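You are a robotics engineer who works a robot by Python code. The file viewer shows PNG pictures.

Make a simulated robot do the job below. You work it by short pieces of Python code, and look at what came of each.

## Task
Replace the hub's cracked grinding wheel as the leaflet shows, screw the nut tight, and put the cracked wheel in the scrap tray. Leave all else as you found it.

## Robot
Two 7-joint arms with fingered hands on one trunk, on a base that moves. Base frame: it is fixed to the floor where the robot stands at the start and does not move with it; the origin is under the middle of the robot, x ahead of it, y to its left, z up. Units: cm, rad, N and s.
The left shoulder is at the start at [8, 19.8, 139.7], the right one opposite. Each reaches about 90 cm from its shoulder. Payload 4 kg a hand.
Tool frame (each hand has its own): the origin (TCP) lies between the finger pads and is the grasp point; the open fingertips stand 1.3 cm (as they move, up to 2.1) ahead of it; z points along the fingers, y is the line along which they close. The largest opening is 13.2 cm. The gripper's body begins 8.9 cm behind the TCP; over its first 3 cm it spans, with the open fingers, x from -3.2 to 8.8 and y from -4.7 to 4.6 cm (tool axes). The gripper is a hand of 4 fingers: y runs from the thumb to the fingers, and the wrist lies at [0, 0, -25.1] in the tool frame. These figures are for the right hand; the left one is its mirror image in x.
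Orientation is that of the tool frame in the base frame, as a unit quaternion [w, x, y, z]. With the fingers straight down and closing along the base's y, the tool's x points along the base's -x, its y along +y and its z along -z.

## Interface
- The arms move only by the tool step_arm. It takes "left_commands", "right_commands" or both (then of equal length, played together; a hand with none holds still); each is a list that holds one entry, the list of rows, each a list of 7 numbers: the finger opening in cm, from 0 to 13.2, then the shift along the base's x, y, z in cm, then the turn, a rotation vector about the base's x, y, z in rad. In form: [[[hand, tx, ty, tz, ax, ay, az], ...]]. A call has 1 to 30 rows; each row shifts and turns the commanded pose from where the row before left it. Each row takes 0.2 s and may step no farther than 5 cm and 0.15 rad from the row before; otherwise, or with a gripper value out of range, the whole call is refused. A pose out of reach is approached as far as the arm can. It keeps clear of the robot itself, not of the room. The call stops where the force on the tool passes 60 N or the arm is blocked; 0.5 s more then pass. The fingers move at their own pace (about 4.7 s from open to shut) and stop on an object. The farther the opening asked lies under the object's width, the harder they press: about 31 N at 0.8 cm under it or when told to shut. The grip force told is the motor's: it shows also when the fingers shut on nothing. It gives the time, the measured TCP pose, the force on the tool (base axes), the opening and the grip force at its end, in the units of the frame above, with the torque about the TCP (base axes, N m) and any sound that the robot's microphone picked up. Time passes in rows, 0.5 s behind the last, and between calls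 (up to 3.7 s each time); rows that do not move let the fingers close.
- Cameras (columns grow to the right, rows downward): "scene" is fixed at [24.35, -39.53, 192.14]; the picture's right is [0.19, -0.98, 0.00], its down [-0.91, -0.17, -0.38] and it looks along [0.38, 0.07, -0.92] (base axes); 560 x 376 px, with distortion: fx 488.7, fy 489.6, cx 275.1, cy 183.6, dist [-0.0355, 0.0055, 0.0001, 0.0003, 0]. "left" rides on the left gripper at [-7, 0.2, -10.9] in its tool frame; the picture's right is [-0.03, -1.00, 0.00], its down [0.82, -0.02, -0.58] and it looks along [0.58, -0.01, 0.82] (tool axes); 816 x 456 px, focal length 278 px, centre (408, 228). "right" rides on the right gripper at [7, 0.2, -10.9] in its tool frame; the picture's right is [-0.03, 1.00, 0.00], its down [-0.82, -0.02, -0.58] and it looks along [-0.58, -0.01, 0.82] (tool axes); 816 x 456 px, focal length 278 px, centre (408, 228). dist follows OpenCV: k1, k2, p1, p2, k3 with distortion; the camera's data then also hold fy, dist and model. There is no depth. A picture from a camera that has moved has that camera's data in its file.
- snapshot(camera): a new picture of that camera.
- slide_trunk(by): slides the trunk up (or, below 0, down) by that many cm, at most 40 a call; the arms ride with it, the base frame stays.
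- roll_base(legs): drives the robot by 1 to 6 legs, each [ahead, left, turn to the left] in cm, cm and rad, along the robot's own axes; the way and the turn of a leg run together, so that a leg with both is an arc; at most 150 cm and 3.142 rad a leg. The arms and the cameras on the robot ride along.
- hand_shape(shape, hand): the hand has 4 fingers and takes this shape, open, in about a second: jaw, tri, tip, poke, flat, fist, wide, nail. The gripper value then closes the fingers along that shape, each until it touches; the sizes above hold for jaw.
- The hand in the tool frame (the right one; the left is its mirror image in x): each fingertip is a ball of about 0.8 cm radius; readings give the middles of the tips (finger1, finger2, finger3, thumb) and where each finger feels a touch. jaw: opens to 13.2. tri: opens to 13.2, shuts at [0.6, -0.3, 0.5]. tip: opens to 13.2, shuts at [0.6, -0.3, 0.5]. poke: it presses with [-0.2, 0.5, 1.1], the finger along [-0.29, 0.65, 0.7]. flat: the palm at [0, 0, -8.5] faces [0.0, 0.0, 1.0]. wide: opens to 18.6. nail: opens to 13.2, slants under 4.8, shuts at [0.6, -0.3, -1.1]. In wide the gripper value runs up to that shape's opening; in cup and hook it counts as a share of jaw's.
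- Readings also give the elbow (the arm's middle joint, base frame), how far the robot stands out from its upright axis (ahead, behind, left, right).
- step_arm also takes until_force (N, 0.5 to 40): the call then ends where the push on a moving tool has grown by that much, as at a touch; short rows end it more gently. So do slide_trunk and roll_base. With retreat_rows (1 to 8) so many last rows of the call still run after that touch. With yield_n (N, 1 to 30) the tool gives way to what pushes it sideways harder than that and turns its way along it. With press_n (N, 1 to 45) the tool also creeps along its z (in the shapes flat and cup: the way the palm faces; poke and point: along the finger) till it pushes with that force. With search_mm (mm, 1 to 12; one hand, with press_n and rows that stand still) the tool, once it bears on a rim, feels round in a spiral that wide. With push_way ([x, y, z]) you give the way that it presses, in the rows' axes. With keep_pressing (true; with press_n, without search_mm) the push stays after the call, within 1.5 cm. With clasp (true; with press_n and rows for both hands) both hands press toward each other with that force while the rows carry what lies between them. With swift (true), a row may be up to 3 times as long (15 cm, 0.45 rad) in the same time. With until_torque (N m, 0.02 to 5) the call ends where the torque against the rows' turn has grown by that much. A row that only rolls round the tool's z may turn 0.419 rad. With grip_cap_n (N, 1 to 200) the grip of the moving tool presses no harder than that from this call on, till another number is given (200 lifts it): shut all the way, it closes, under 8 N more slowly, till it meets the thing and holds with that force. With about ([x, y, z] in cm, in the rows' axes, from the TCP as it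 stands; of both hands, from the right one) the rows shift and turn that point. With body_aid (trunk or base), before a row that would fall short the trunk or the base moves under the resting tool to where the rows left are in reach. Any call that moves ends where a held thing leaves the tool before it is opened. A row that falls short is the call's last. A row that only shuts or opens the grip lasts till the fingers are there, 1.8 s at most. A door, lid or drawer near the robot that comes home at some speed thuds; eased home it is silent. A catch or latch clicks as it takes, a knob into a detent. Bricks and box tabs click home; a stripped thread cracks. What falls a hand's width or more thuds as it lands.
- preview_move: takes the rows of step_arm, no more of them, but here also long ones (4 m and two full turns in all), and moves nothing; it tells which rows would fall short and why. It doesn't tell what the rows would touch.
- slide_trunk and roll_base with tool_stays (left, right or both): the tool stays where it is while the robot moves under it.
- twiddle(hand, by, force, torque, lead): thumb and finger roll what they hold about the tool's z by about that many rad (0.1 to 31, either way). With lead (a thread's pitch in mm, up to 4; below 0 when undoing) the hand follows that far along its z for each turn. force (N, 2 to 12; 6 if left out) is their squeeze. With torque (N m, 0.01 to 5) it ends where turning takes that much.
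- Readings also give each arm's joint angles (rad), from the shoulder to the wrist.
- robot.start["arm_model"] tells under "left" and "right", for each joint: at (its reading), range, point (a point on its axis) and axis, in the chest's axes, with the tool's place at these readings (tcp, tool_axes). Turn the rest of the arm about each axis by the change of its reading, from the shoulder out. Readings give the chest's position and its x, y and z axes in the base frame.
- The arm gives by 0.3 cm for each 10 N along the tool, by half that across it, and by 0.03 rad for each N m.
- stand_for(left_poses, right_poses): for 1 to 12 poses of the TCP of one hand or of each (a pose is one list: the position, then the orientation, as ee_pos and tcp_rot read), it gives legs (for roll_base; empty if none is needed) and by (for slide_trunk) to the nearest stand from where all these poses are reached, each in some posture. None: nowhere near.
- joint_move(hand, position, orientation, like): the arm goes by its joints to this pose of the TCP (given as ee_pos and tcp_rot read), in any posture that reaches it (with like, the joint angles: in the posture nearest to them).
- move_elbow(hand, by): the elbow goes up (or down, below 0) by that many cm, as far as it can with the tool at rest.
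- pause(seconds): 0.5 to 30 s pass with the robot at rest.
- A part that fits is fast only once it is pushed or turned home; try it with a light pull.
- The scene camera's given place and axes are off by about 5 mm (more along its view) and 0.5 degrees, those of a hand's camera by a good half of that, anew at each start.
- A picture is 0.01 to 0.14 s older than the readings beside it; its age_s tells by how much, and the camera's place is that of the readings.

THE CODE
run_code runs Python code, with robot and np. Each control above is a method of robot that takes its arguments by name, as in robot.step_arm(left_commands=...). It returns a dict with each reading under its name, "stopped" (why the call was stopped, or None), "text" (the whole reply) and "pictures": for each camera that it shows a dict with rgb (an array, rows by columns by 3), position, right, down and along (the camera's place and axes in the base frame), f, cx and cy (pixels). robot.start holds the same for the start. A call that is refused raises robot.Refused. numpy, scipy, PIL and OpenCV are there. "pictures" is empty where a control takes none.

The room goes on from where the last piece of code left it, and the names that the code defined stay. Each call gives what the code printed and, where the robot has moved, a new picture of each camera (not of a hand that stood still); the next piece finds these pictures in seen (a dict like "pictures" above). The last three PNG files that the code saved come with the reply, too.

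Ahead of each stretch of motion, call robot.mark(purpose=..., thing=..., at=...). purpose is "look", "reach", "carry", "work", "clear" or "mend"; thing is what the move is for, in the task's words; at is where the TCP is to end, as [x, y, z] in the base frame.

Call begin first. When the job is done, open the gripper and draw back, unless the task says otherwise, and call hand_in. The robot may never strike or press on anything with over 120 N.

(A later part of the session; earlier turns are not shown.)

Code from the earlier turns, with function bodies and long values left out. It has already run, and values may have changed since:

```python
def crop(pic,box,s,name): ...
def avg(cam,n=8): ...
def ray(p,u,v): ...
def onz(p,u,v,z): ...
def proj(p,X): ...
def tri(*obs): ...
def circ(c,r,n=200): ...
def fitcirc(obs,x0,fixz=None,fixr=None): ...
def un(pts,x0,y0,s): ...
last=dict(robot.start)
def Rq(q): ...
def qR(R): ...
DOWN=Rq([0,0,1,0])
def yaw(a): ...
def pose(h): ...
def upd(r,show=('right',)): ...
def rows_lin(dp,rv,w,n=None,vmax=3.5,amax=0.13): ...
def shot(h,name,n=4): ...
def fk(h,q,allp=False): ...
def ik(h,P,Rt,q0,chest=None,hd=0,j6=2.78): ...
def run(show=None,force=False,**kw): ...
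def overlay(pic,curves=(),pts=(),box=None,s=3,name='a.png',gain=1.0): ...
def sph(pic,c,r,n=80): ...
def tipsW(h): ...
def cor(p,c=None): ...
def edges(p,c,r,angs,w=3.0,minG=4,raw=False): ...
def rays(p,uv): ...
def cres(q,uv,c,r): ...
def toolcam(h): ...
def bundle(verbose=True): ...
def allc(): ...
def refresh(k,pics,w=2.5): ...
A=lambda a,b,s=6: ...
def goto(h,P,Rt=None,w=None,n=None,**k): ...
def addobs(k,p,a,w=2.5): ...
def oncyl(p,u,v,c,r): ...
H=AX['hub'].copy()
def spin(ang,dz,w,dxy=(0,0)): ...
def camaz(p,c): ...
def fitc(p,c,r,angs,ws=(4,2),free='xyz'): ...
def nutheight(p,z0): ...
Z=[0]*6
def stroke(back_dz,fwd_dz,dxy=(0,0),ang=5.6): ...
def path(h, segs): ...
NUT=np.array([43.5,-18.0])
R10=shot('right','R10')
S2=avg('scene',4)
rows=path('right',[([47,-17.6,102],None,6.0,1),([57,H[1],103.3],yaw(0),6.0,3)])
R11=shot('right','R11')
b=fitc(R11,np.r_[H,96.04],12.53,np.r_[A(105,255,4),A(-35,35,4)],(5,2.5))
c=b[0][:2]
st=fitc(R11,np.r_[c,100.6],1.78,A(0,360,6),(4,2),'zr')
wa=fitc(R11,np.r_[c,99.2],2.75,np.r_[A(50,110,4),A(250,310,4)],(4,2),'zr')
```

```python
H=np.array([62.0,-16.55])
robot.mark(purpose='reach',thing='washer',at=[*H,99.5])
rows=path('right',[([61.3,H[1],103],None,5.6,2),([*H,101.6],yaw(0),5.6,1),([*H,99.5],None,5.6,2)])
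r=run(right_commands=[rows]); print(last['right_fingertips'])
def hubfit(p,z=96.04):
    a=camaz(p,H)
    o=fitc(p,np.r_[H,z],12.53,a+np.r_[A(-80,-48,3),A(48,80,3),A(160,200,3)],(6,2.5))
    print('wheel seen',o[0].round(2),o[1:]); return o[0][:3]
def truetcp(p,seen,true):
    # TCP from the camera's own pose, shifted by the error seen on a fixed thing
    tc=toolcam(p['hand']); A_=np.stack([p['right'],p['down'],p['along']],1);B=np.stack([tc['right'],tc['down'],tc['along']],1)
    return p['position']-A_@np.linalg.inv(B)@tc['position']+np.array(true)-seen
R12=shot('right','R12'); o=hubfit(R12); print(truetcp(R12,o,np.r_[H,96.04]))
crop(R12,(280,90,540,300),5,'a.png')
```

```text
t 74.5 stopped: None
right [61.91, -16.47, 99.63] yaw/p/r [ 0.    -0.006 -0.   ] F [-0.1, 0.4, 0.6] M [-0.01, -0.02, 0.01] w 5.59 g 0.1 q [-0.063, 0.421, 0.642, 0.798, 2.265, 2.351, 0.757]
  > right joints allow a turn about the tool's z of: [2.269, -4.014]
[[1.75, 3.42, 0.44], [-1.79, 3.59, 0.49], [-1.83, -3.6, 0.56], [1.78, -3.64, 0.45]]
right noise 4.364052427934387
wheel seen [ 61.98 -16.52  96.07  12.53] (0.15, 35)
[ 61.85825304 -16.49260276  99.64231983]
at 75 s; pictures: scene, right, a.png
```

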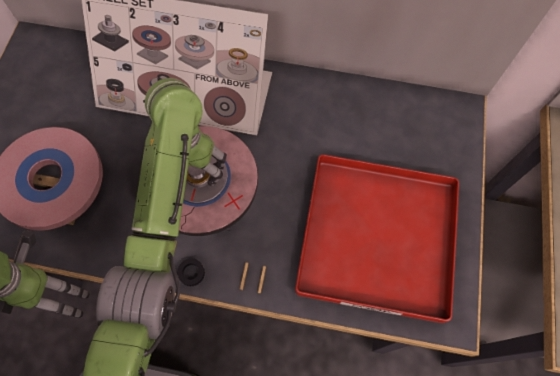

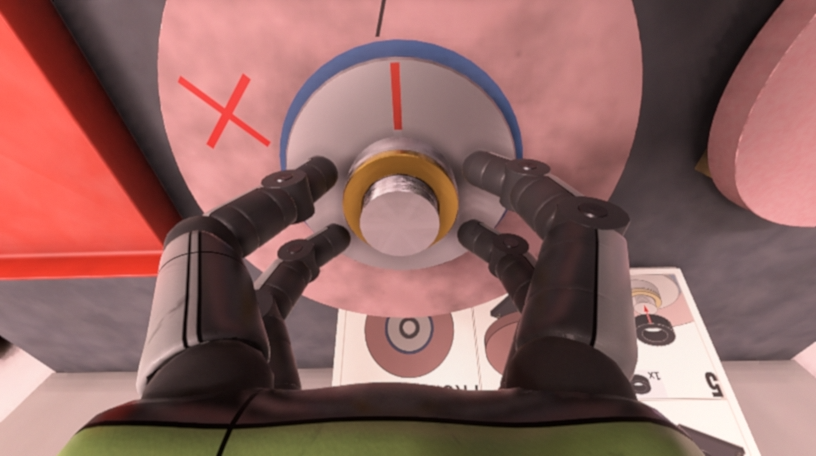

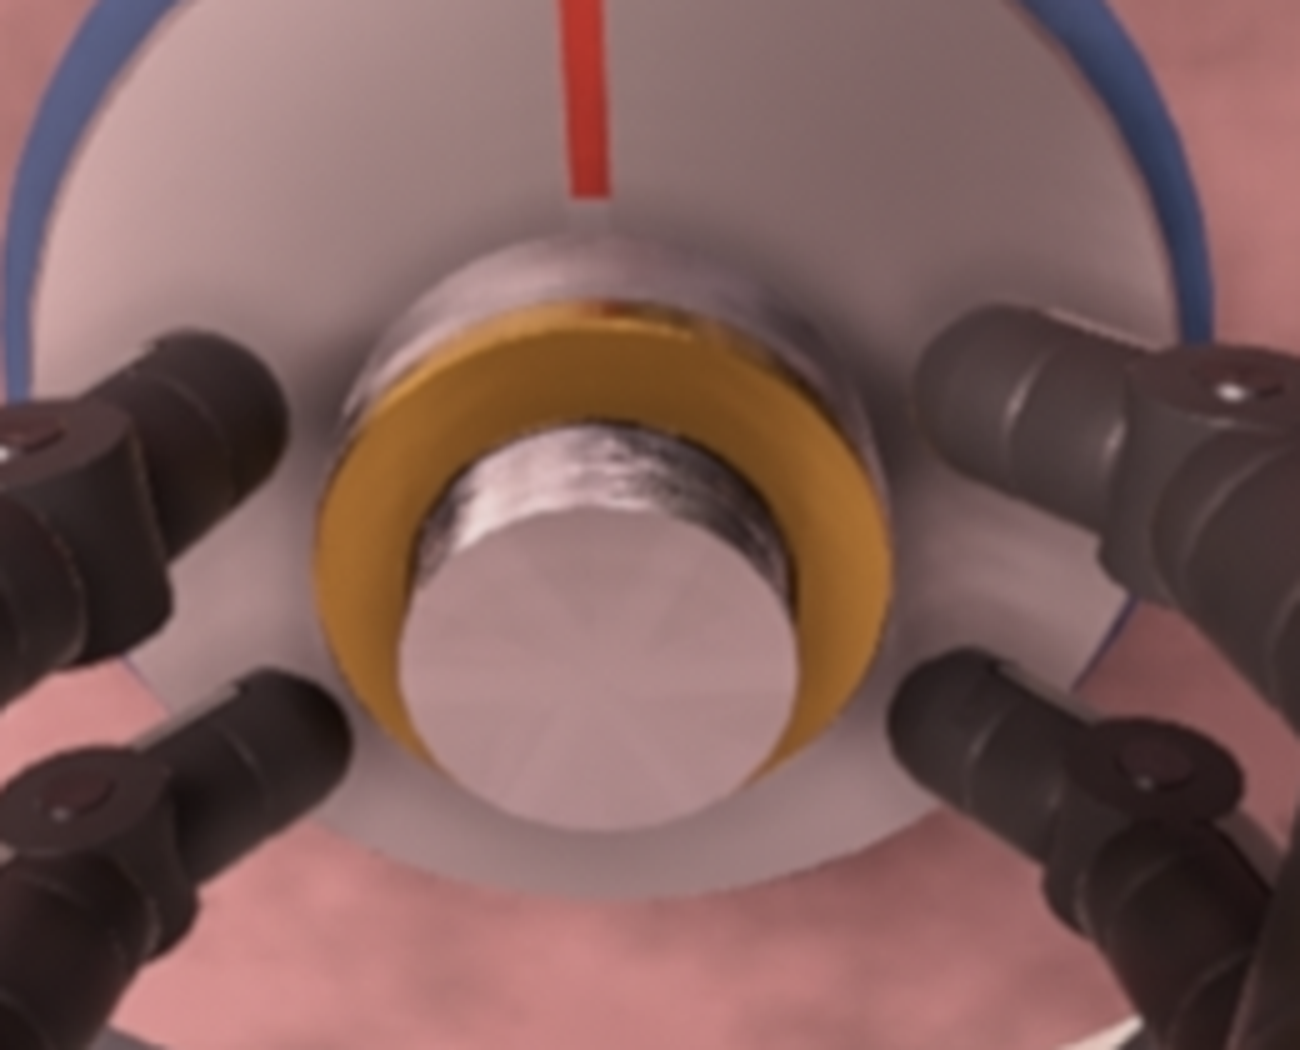

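```python
r=run(right_commands=[[[5.0,0.1,-0.05,-0.17,0,0,0],[3.2]+Z,[3.2]+Z]],grip_cap_n=10); print(last['right_fingertips'])
R13=shot('right','R13'); o=hubfit(R13); print(truetcp(R13,o,np.r_[H,96.04]))
crop(R13,(280,90,540,300),5,'a.png')
```

```text
t 75.8 stopped: None
right [61.91, -16.37, 99.41] yaw/p/r [ 0.    -0.006 -0.   ] F [0.3, -0.3, 0.5] M [-0.02, 0.0, -0.01] w 4.07 g 9.8 q [-0.059, 0.422, 0.637, 0.796, 2.271, 2.344, 0.759]
  > left_mean force: [-0.21, 0.18, 0.44]
  > right_mean force: [0.34, 0.02, 0.94]
  > right_touch: [[1.54, 2.29, 0.53], [-1.53, 2.45, 0.55], [-1.5, -2.35, 0.53], [1.48, -2.35, 0.65]]
  > right joints allow a turn about the tool's z of: [2.269, -4.014]
[[1.81, 2.7, 0.38], [-1.81, 2.77, 0.47], [-1.78, -2.88, 0.47], [1.94, -2.71, 0.52]]
right noise 3.3210874390411234
wheel seen [ 62.01 -16.49  95.97  12.53] (0.13, 35)
[ 61.84410914 -16.54953284  99.51994082]
at 76 s; pictures: scene, right, a.png
```

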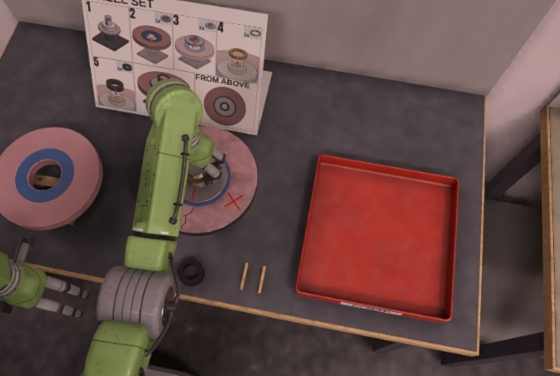

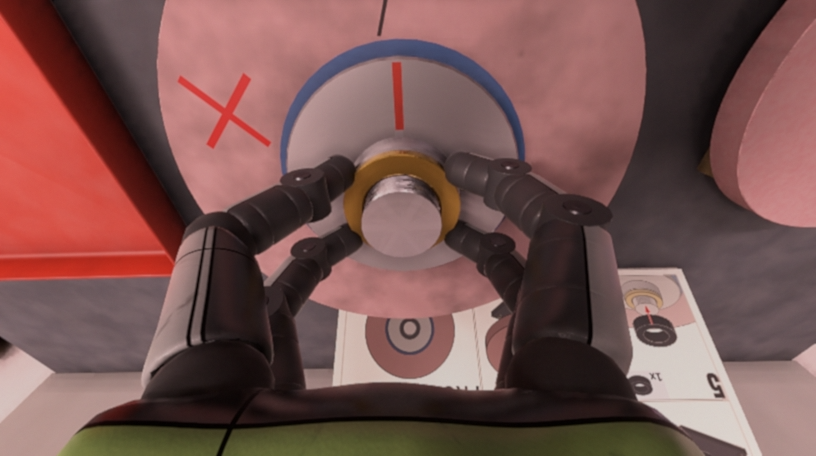

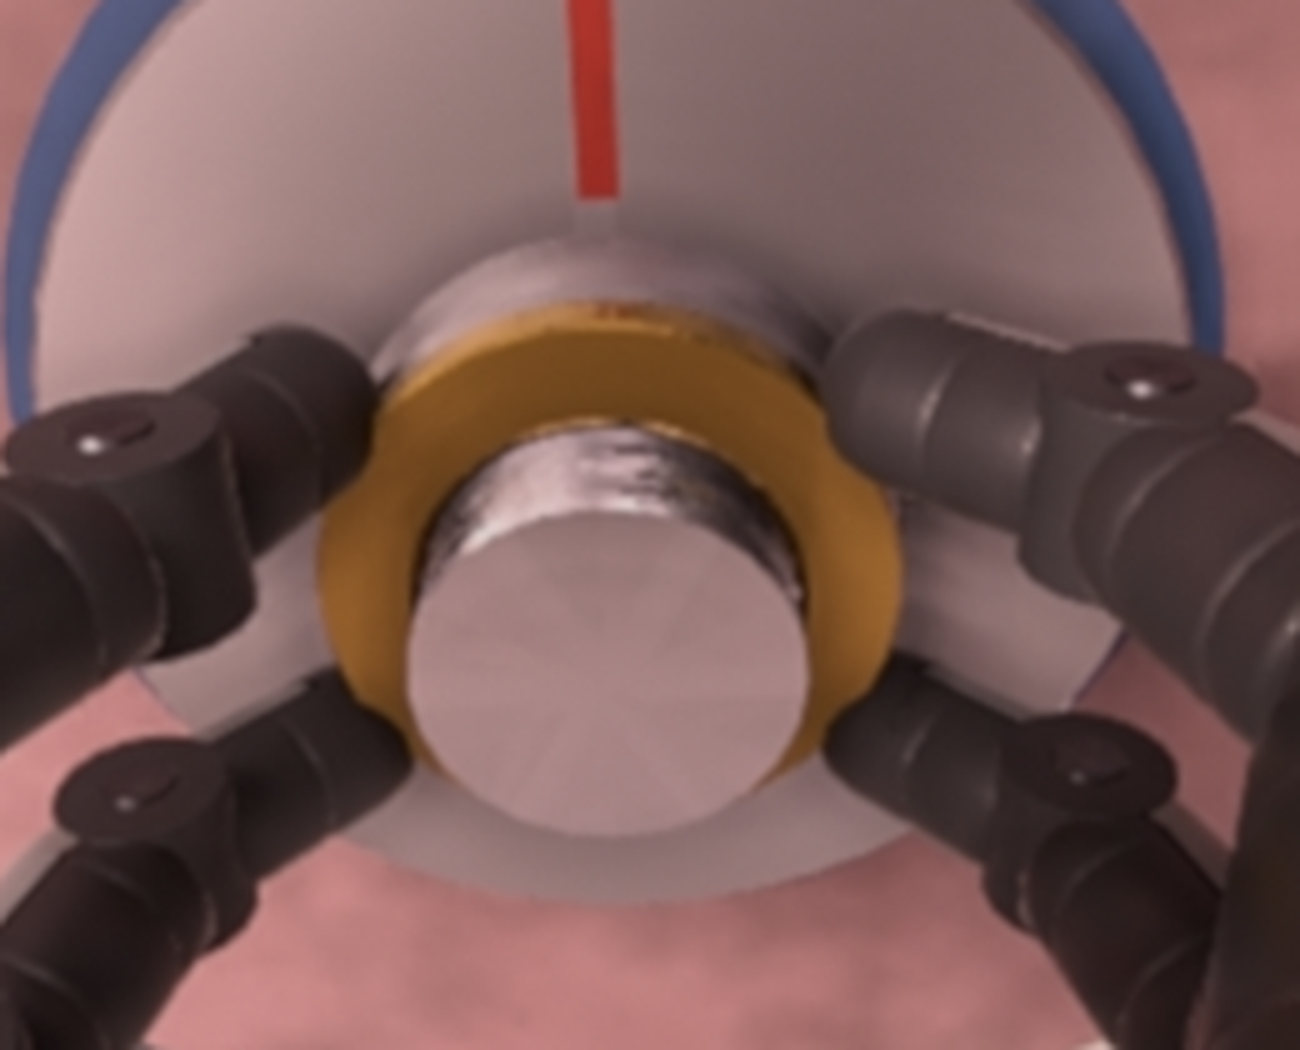

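```python
def intool(p):
    tc=toolcam(p['hand']); q=dict(tc); q['rgb']=p['rgb']; return q
def astool(p):
    # the picture as if the TCP stood at the origin with yaw 0 (z up)
    q=intool(p)
    for k in('position','right','down','along'): q[k]=DOWN.apply(q[k])
    return q
for P_ in (R12,R13):
    T=astool(P_)
    o=fitc(T,[0.1,0,-3.5],12.53,np.r_[A(100,132,3),A(228,260,3),A(-20,20,3)],(6,2.5));print(o)
    print('stud',fitc(T,[*o[0][:2],1.05],1.78,A(0,360,6),(4,2),'zr'))
    print('washer',fitc(T,[*o[0][:2],-0.4],2.8,np.r_[A(75,110,3),A(250,290,3)] if P_ is R13 else np.r_[A(50,130,3),A(230,310,3)],(4,2),'zr'))
c=o[0][:2]
overlay(cor(T),[circ(np.r_[c,-0.45],2.8),circ(np.r_[c,-0.95],2.8),circ(np.r_[c,-0.45],1.85)]+[sph(cor(T),x,0.8) for x in DOWN.apply(last['right_fingertips'])],[],(320,120,490,270),8,'a.png',1.3)
```

```text
(array([ 0.07922216, -0.07757292, -3.613315  , 12.53      ]), 0.17, 34)
stud (array([ 0.07922216, -0.07757292,  1.01924807,  1.74698728]), 0.19, 58)
washer (array([ 0.07922216, -0.07757292, -0.34601168,  2.74222169]), 0.26, 52)
(array([ 5.38844756e-02,  2.52365467e-03, -3.50458423e+00,  1.25300000e+01]), 0.2, 34)
stud (array([0.05388448, 0.00252365, 1.12677515, 1.7493761 ]), 0.18, 57)
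washer (array([ 5.38844756e-02,  2.52365467e-03, -2.75858099e-01,  2.78434508e+00]), 0.2, 25)
at 76 s; pictures: a.png
```

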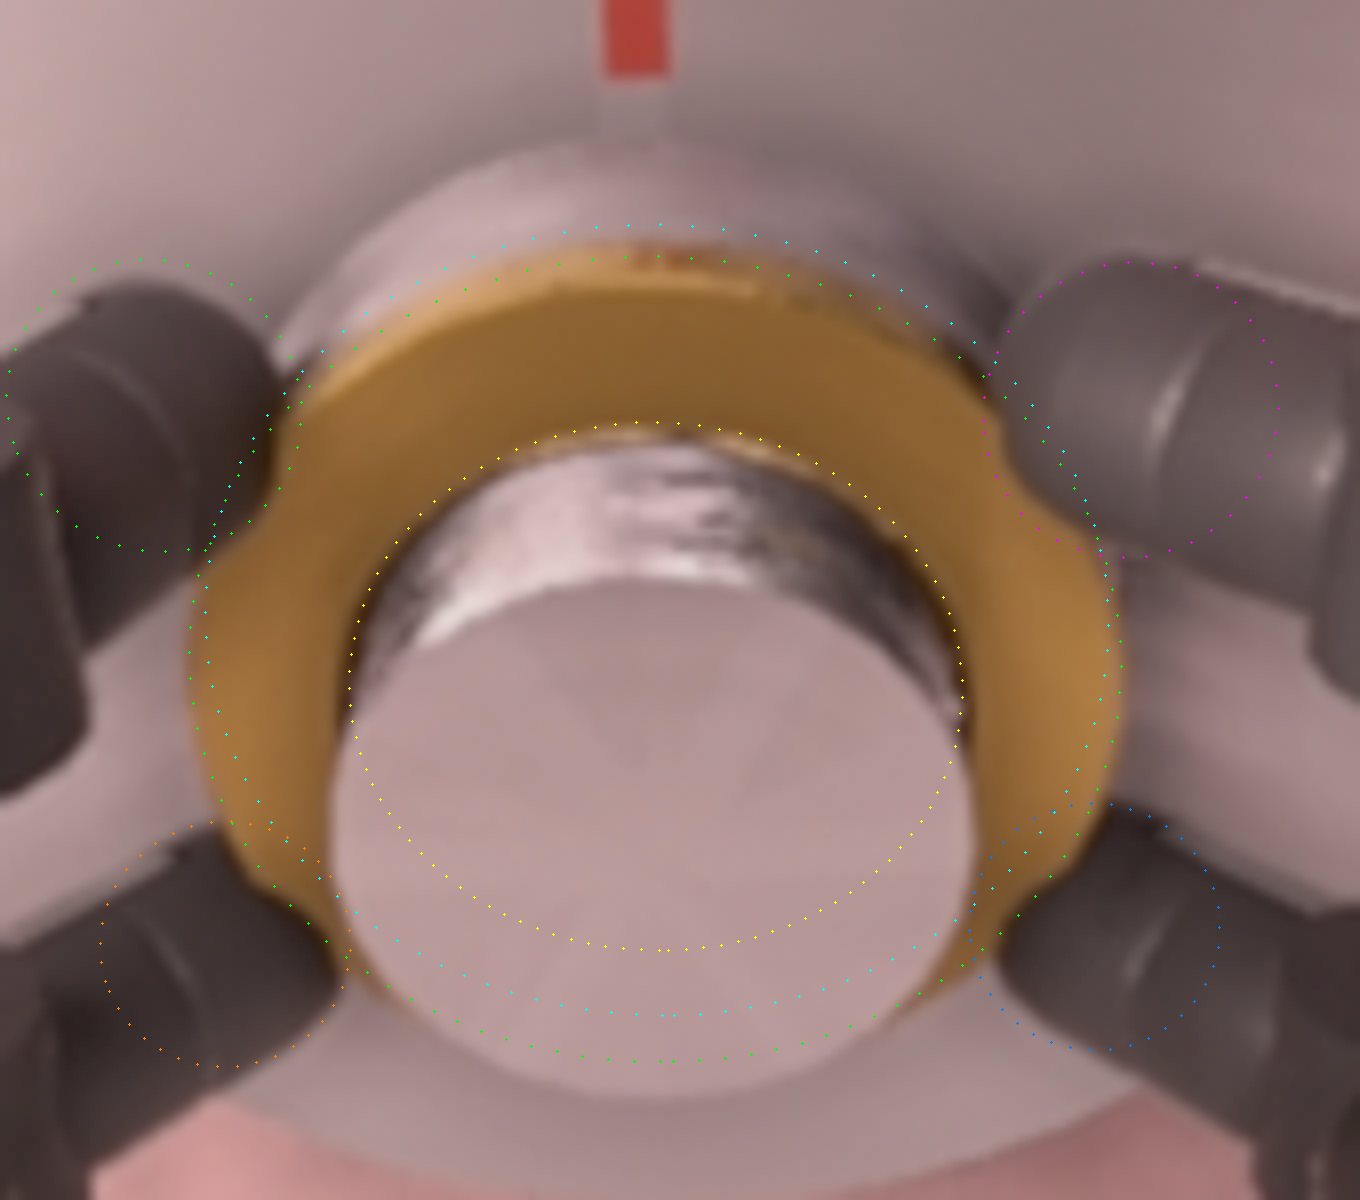

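```python
WS=np.array([44.92,-31.52])
robot.mark(purpose='carry',thing='washer',at=[*WS,86.75])
r=run(right_commands=[rows_lin([0.03,0,3.2],[0,0,0],3.2,5)]); print(last['right_fingertips'])
R14=shot('right','R14'); crop(R14,(280,70,540,280),5,'a.png')
```

```text
t 77.3 stopped: None
right [61.9, -16.41, 102.63] yaw/p/r [ 0.    -0.006 -0.   ] F [-0.8, 0.1, -0.2] M [-0.01, 0.04, 0.0] w 4.09 g 10.3 q [-0.059, 0.424, 0.723, 0.766, 2.196, 2.45, 0.684]
  > right_touch: [[1.51, 2.3, 0.43], [-1.53, 2.41, 0.48], [-1.51, -2.33, 0.5], [1.56, -2.24, 0.5]]
  > right joints allow a turn about the tool's z of: [2.443, -3.84]
[[1.81, 2.7, 0.38], [-1.81, 2.77, 0.47], [-1.78, -2.88, 0.47], [1.94, -2.71, 0.52]]
right noise 2.6613771566040128
at 77 s; pictures: scene, right, a.png
```

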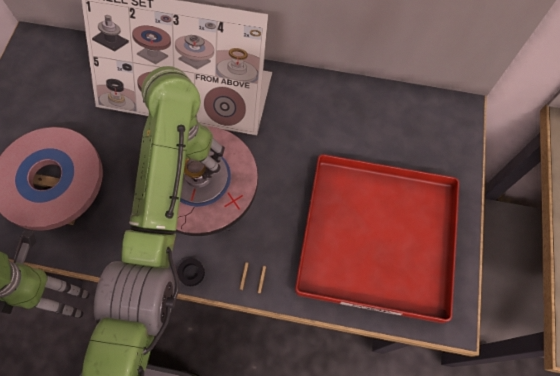

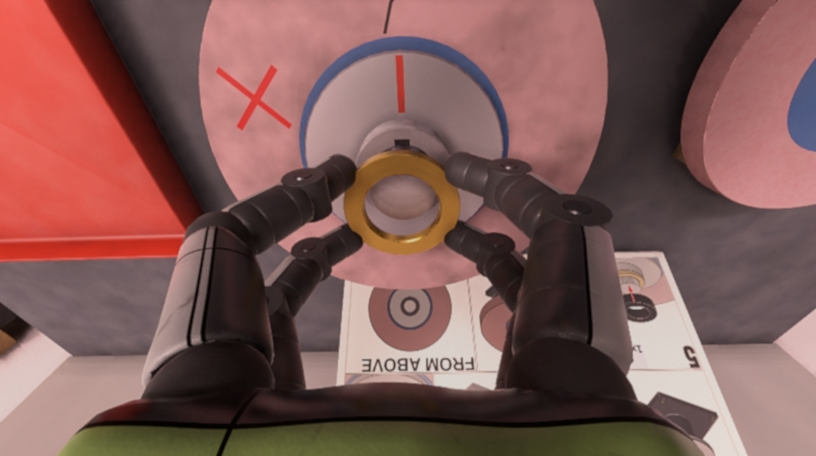

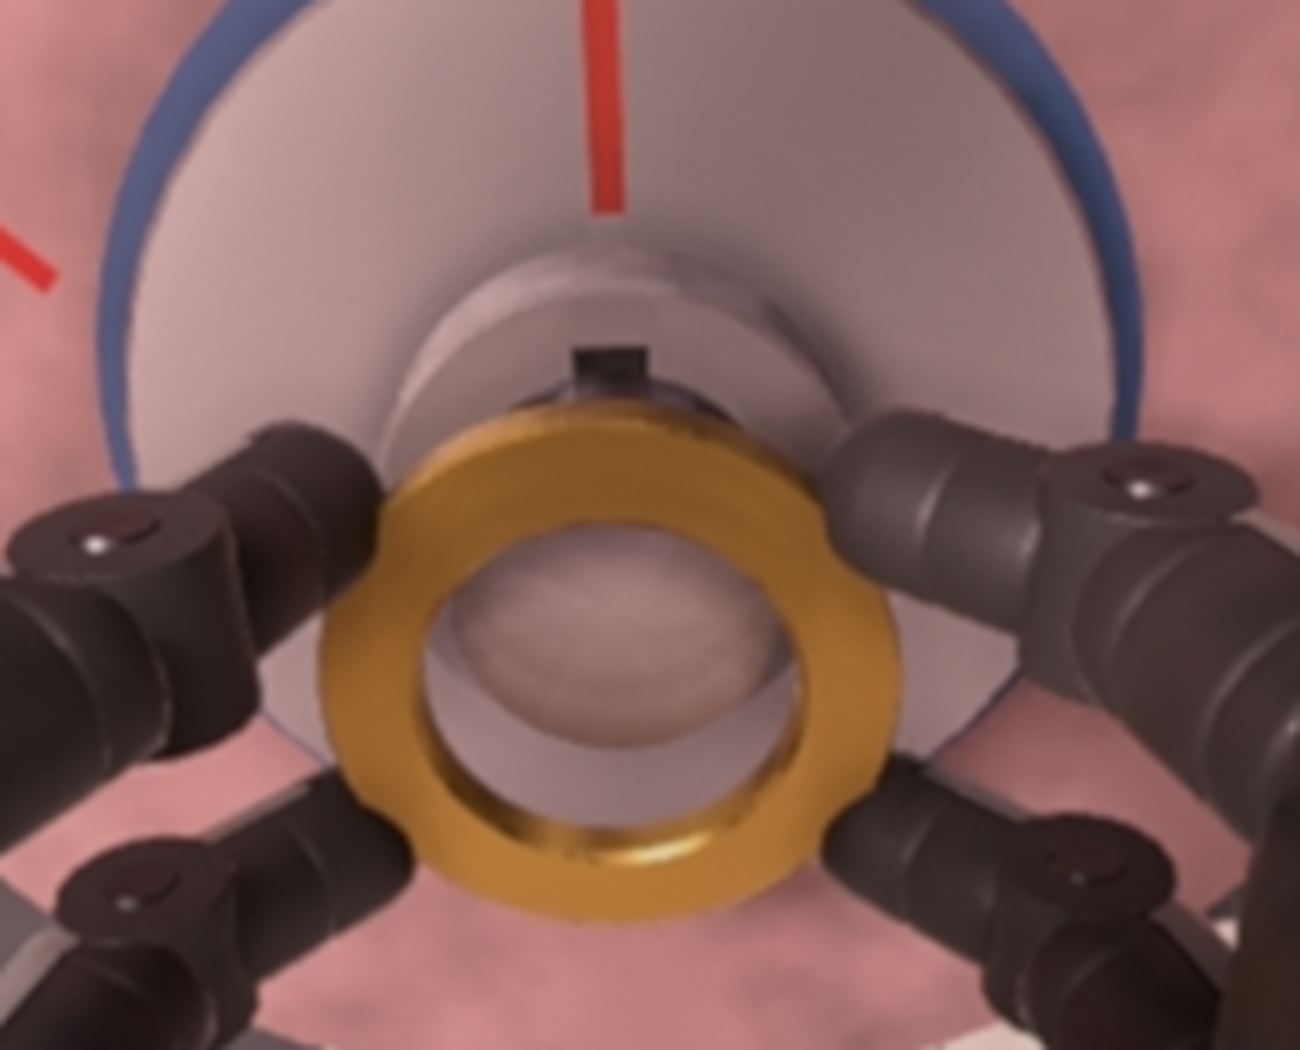

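```python
rows=path('right',[([59,-19,102.8],None,3.2,2),([47,-29.8,100],None,3.2,5),([*WS,96],None,3.2,2),([*WS,87.8],yaw(0),3.2,4)])
r=run(right_commands=[rows])
R15=shot('right','R15'); crop(R15,(280,70,540,280),5,'a.png')
```

```text
t 80.2 stopped: None
right [45.07, -31.66, 87.81] yaw/p/r [-0.     0.002  0.006] F [-0.4, -0.3, 0.0] M [0.0, -0.02, 0.0] w 4.09 g 10.0 q [0.314, -0.243, 0.808, 1.171, 2.393, 2.159, 0.504]
  > right_touch: [[1.5, 2.4, 0.48], [-1.54, 2.4, 0.5], [-1.54, -2.45, 0.51], [1.45, -2.3, 0.51]]
  > right joints allow a turn about the tool's z of: [2.618, -3.665]
right noise 3.763405701651443
at 80 s; pictures: scene, right, a.png
```

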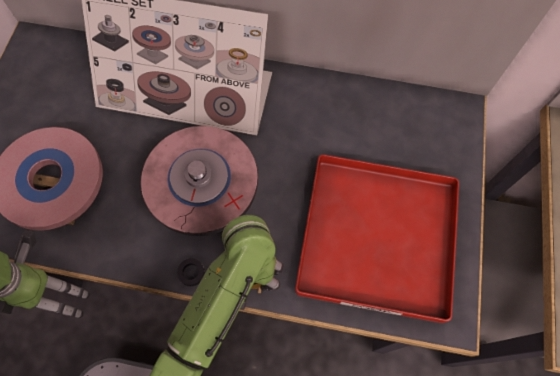

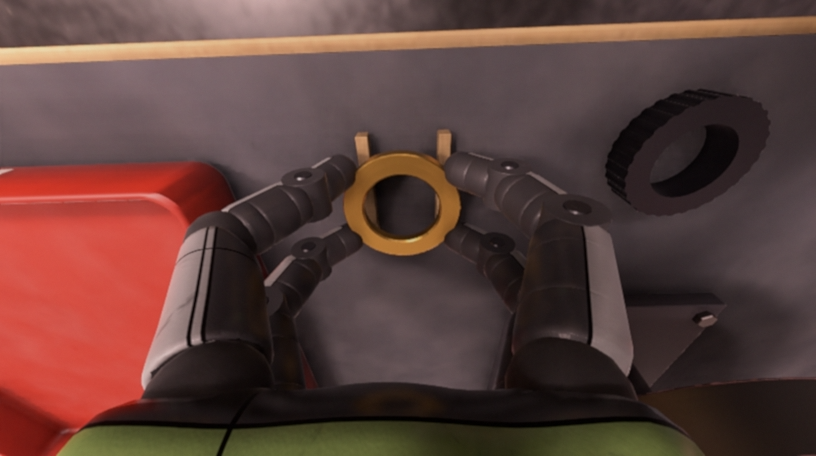

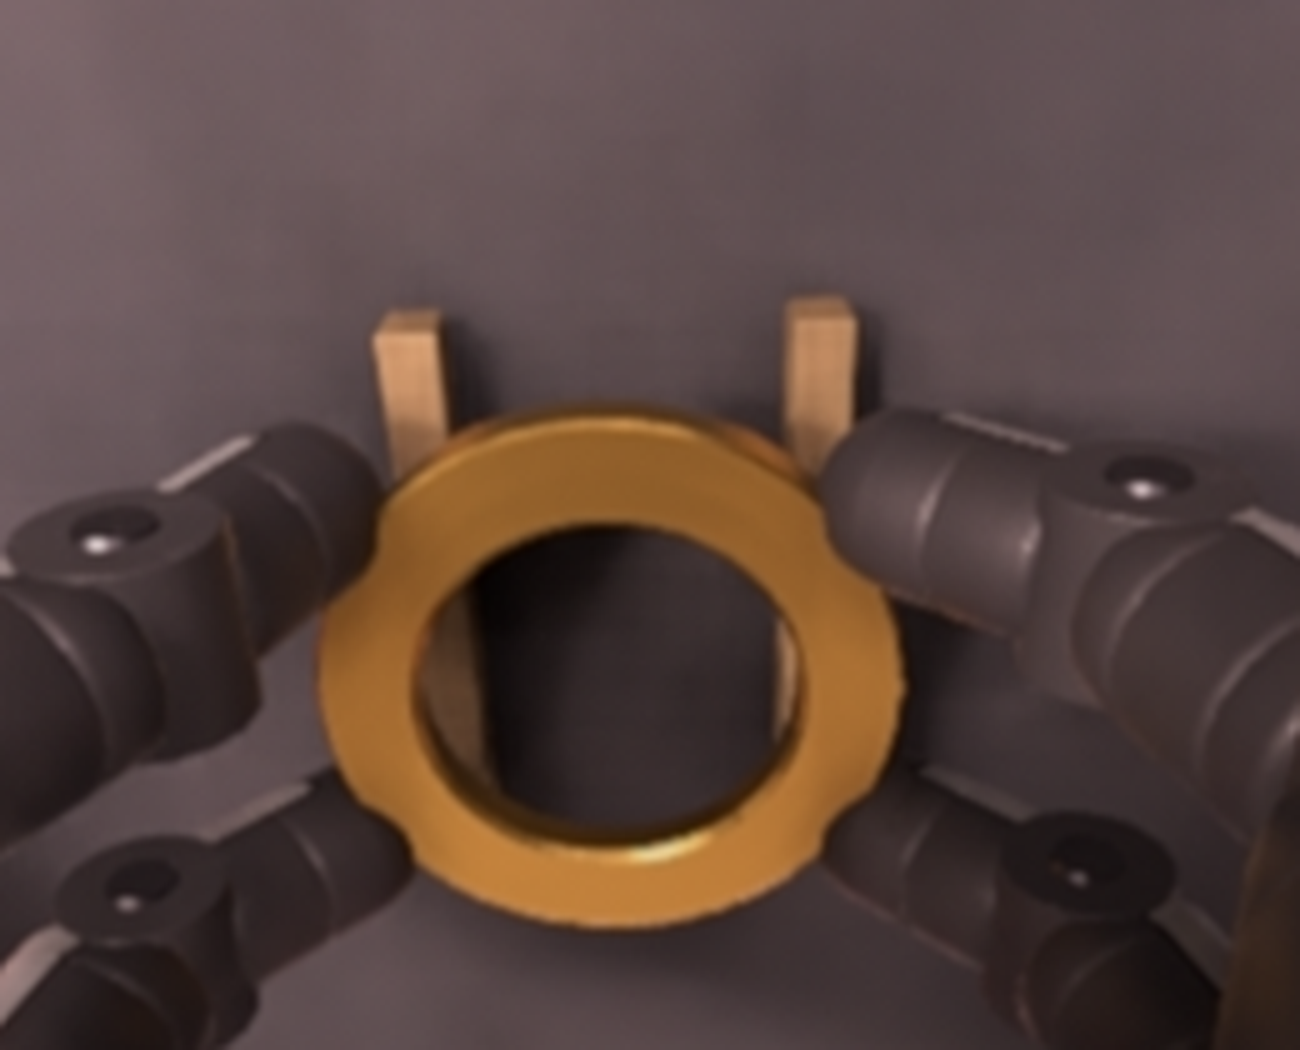

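```python
print(onz(cor(R15),280+408/5,70+332/5,85.82),onz(cor(R15),280+824/5,70+318/5,85.82))
r=run(right_commands=[rows_lin([-0.1,0.12,-0.6],[0,0,0],3.2,2)+rows_lin([0,0,-1.0],[0,0,0],3.2,7)],until_force=2.5)
R16=shot('right','R16'); crop(R16,(280,70,540,280),4,'a.png')
```

```text
[ 41.89804858 -33.42624021  85.82      ] [ 41.89745516 -29.52037937  85.82      ]
t 82.4 stopped: stopped in row 8 (right hand): the force on the tool changed by as much as was asked; the commanded pose now lies on the row's line, as far along as the tool got
right [44.86, -31.59, 86.65] yaw/p/r [0.    0.    0.004] F [0.6, 0.7, -0.5] M [0.01, 0.0, -0.01] w 4.15 g 9.8 q [0.312, -0.232, 0.773, 1.168, 2.421, 2.114, 0.534]
  > right_touch: [[1.6, 2.36, 0.61], [-1.52, 2.44, 0.46], [-1.49, -2.38, 0.52], [1.56, -2.23, 0.52]]
  > right joints allow a turn about the tool's z of: [2.443, -3.665]
  > stopped in row 8 (right hand): the force on the tool changed by as much as was asked; the commanded pose now lies on the row's line, as far along as the tool got
right noise 1.4886846526635997
at 82 s; pictures: scene, right, a.png
```

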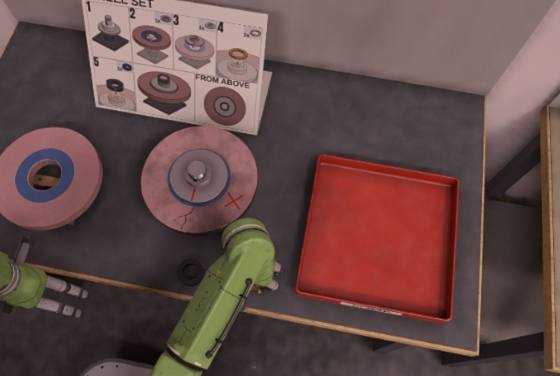

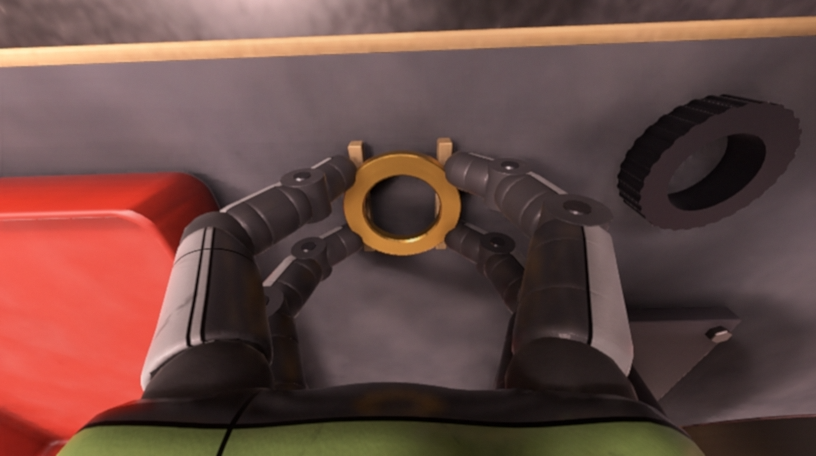

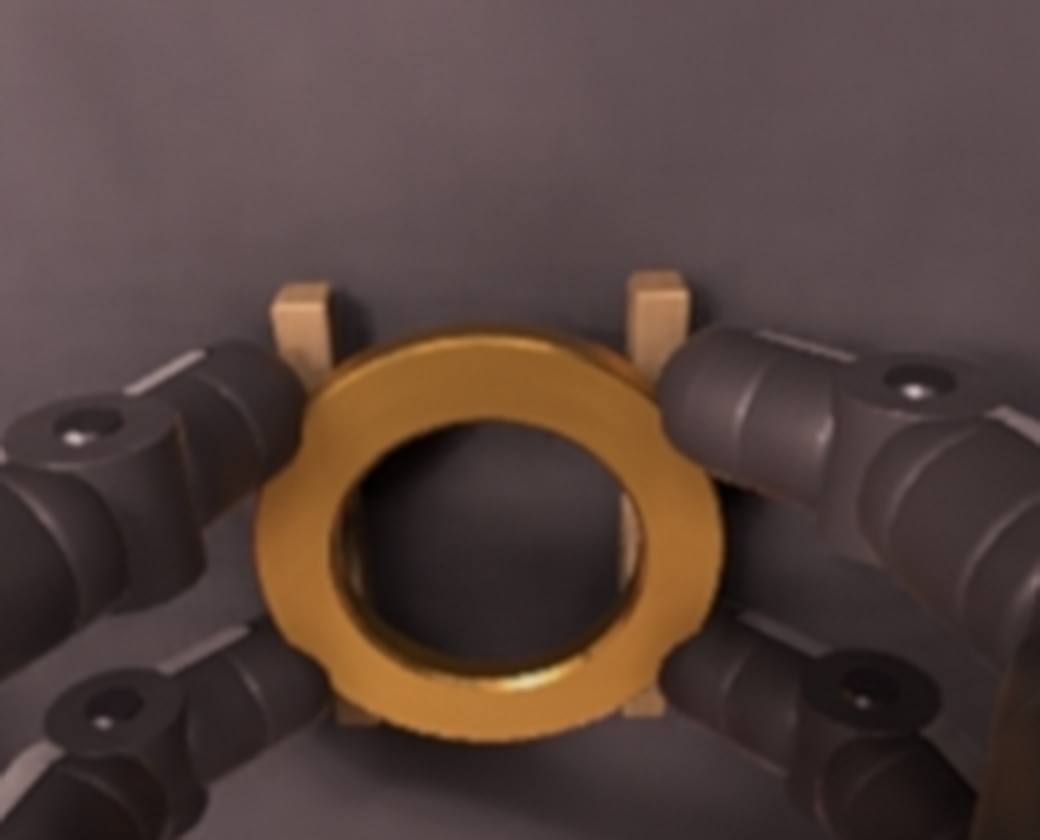

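```python
WSP=pose('right')[0].copy()
robot.mark(purpose='clear',thing='washer',at=[*WS,97])
r=run(right_commands=[[[5.8]+Z]+path('right',[([*WS,88.5],None,5.8,1),([*WS,97],None,5.8,2)])])
robot.mark(purpose='reach',thing='flange',at=[*H,98.4])
r=run(right_commands=[path('right',[([47.5,-29.3,100.3],None,5.8,1),([57,-21,103.3],None,5.8,3),([*H,103],yaw(0),5.8,2)])],grip_cap_n=200)
R17=shot('right','R17'); o=hubfit(R17); print(truetcp(R17,o,np.r_[H,96.04])); crop(R17,(300,30,510,250),5,'a.png')
```

```text
t 84.5 stopped: None
right [44.95, -31.54, 96.98] yaw/p/r [ 0.002  0.    -0.   ] F [0.2, -0.2, 0.1] M [0.02, 0.01, -0.02] w 5.76 g 0.1 q [0.305, -0.33, 1.096, 1.169, 2.149, 2.512, 0.271]
  > right joints allow a turn about the tool's z of: [2.967, -3.491]
t 86.7 stopped: None
right [61.99, -16.55, 102.88] yaw/p/r [ 0.     0.004 -0.   ] F [0.8, 0.0, 0.3] M [0.03, -0.02, 0.01] w 5.76 g 0.0 q [-0.059, 0.452, 0.677, 0.789, 2.171, 2.484, 0.66]
  > right joints allow a turn about the tool's z of: [2.443, -3.84]
right noise 4.054413309902147
wheel seen [ 62.   -16.65  95.98  12.53] (0.18, 36)
[ 62.06021399 -16.55998527 102.97335384]
at 87 s; pictures: scene, right, a.png
```

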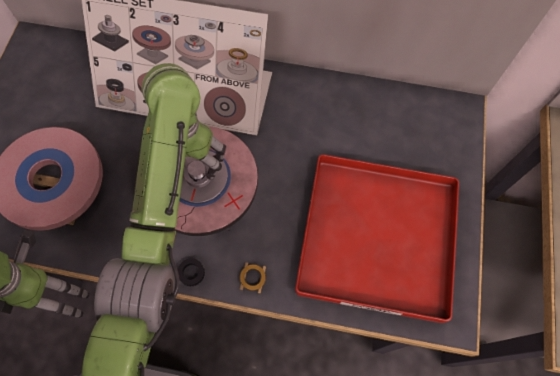

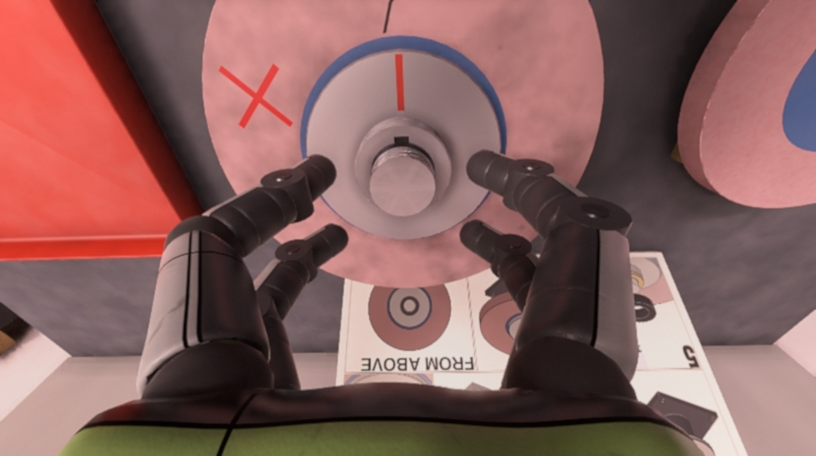

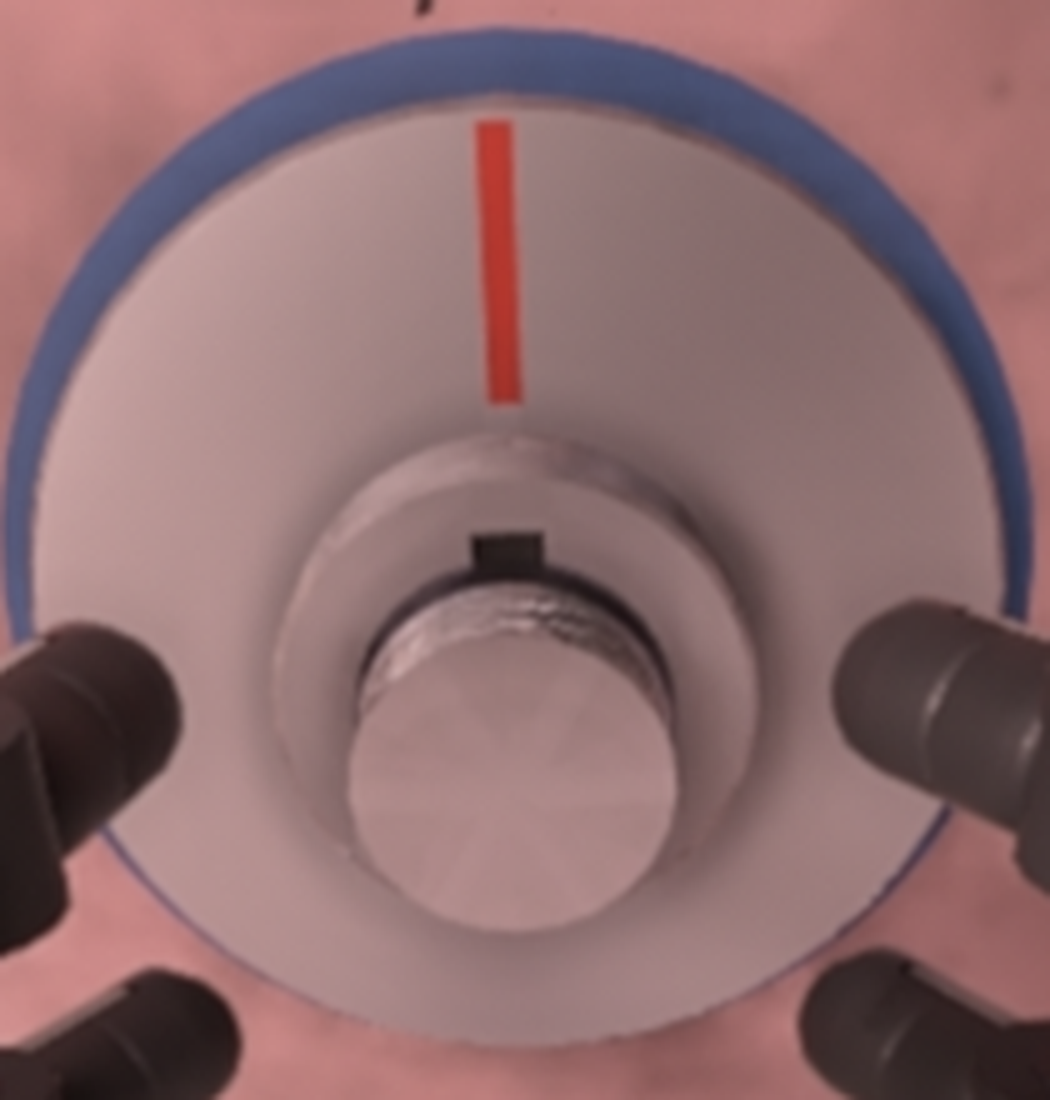

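```python
rows=rows_lin([-0.05,0,-3.6],[0,0,0],5.8,2)+rows_lin([0,0,-0.95],[0,0,0],5.8,1)+[[3.3]+Z]*2
r=run(right_commands=[rows]); print(last['right_fingertips'])
R18=shot('right','R18'); o=hubfit(R18); print(truetcp(R18,o,np.r_[H,96.04])); crop(R18,(260,30,550,300),4,'a.png')
```

```text
t 88.6 stopped: None
right [62.09, -16.43, 98.39] yaw/p/r [0.004 0.002 0.002] F [2.2, -0.8, -0.5] M [0.05, -0.04, 0.05] w 4.3 g 31.0 q [-0.059, 0.461, 0.539, 0.836, 2.285, 2.325, 0.77]
  > left_mean force: [-0.12, -0.26, 0.25]
  > right_mean force: [1.81, -0.58, 0.4]
  > right_touch: [[1.63, 2.47, 0.48], [-1.56, 2.36, 0.41], [-1.58, -2.4, 0.32], [1.71, -2.44, 0.41]]
  > right joints allow a turn about the tool's z of: [2.269, -4.014]
[[1.85, 2.85, 0.37], [-1.86, 2.61, 0.44], [-1.76, -2.65, 0.36], [2.05, -2.76, 0.42]]
right noise 2.076375330298008
wheel seen [ 61.82 -16.6   95.97  12.53] (0.18, 34)
[ 62.08495387 -16.55274982  98.35126594]
at 89 s; pictures: scene, right, a.png
```

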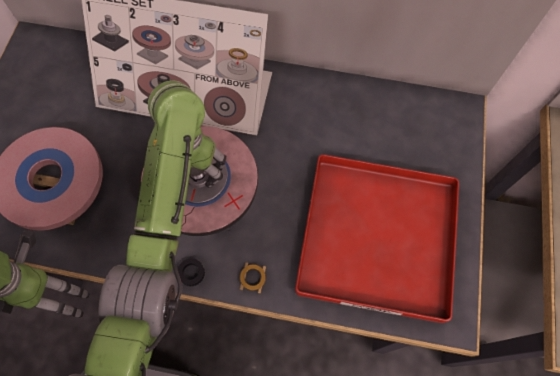

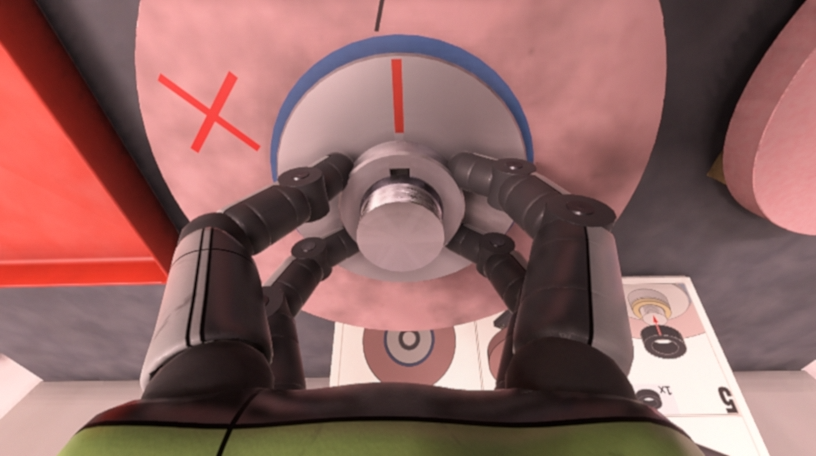

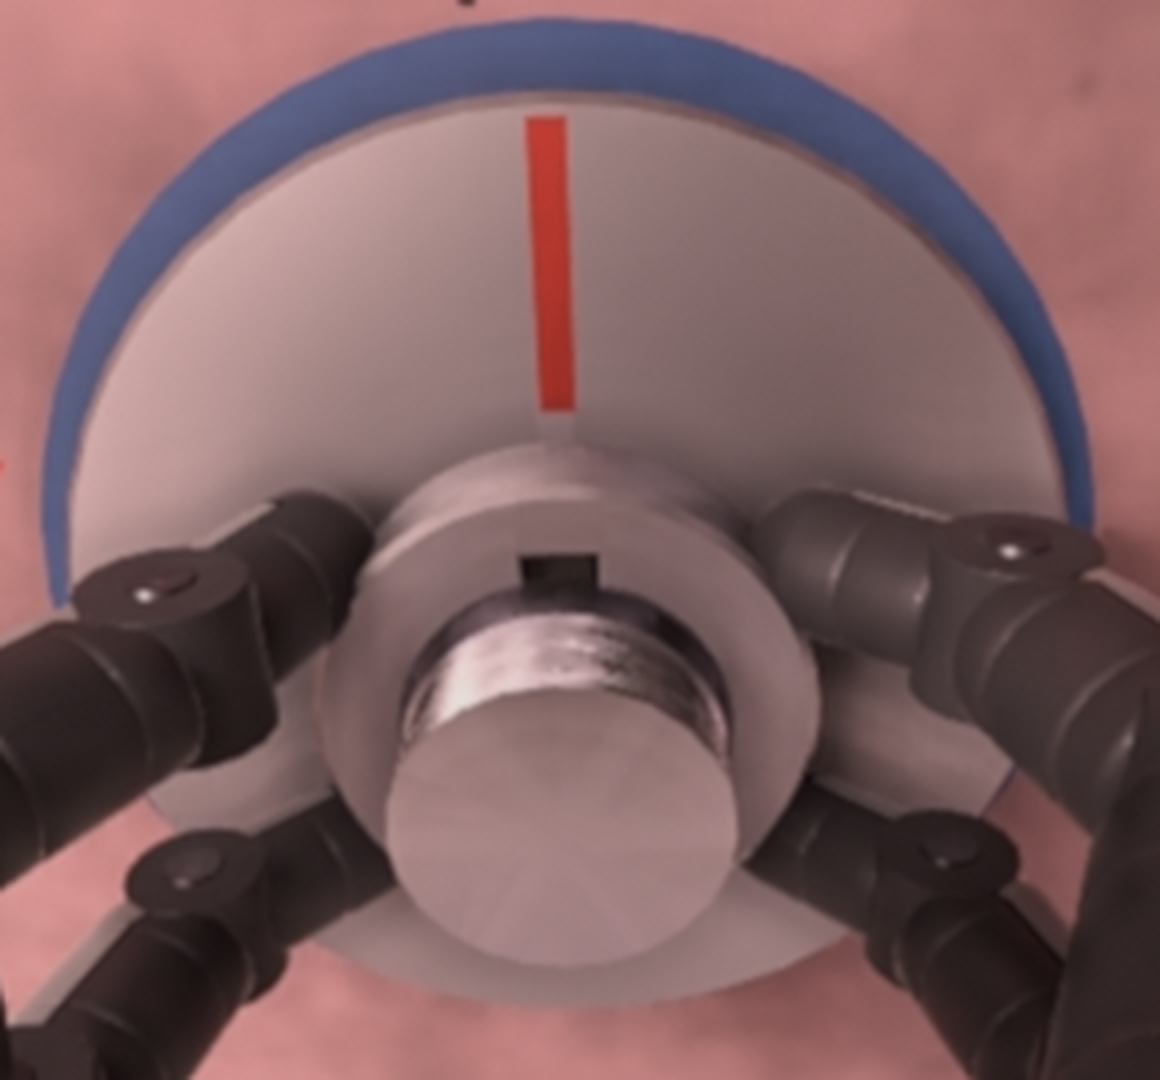

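```python
FL=np.array([46.0,-2.0])
robot.mark(purpose='carry',thing='flange',at=[*FL,87.3])
r=run(right_commands=[rows_lin([0.03,0,6.6],[0,0,0],3.3,8)],until_force=28); print(last['right_fingertips'])
R19=shot('right','R19'); crop(R19,(260,30,550,300),4,'a.png')
S3=avg('scene',4); crop(S3,(150,110,260,240),8,'b.png')
```

```text
t 92.5 stopped: None
right [61.97, -16.37, 105.01] yaw/p/r [ 0.002  0.006 -0.   ] F [0.0, 0.1, -9.1] M [0.02, 0.01, 0.03] w 4.3 g 30.7 q [-0.061, 0.45, 0.742, 0.766, 2.107, 2.566, 0.597]
  > right_touch: [[1.58, 2.5, 0.52], [-1.61, 2.4, 0.47], [-1.56, -2.4, 0.37], [1.65, -2.44, 0.38]]
  > right joints allow a turn about the tool's z of: [2.618, -3.84]
[[1.85, 2.85, 0.37], [-1.86, 2.61, 0.44], [-1.76, -2.65, 0.36], [2.05, -2.76, 0.42]]
right noise 2.585389829433927
scene noise 0.6030795418802534
at 92 s; pictures: scene, right, a.png, b.png
```

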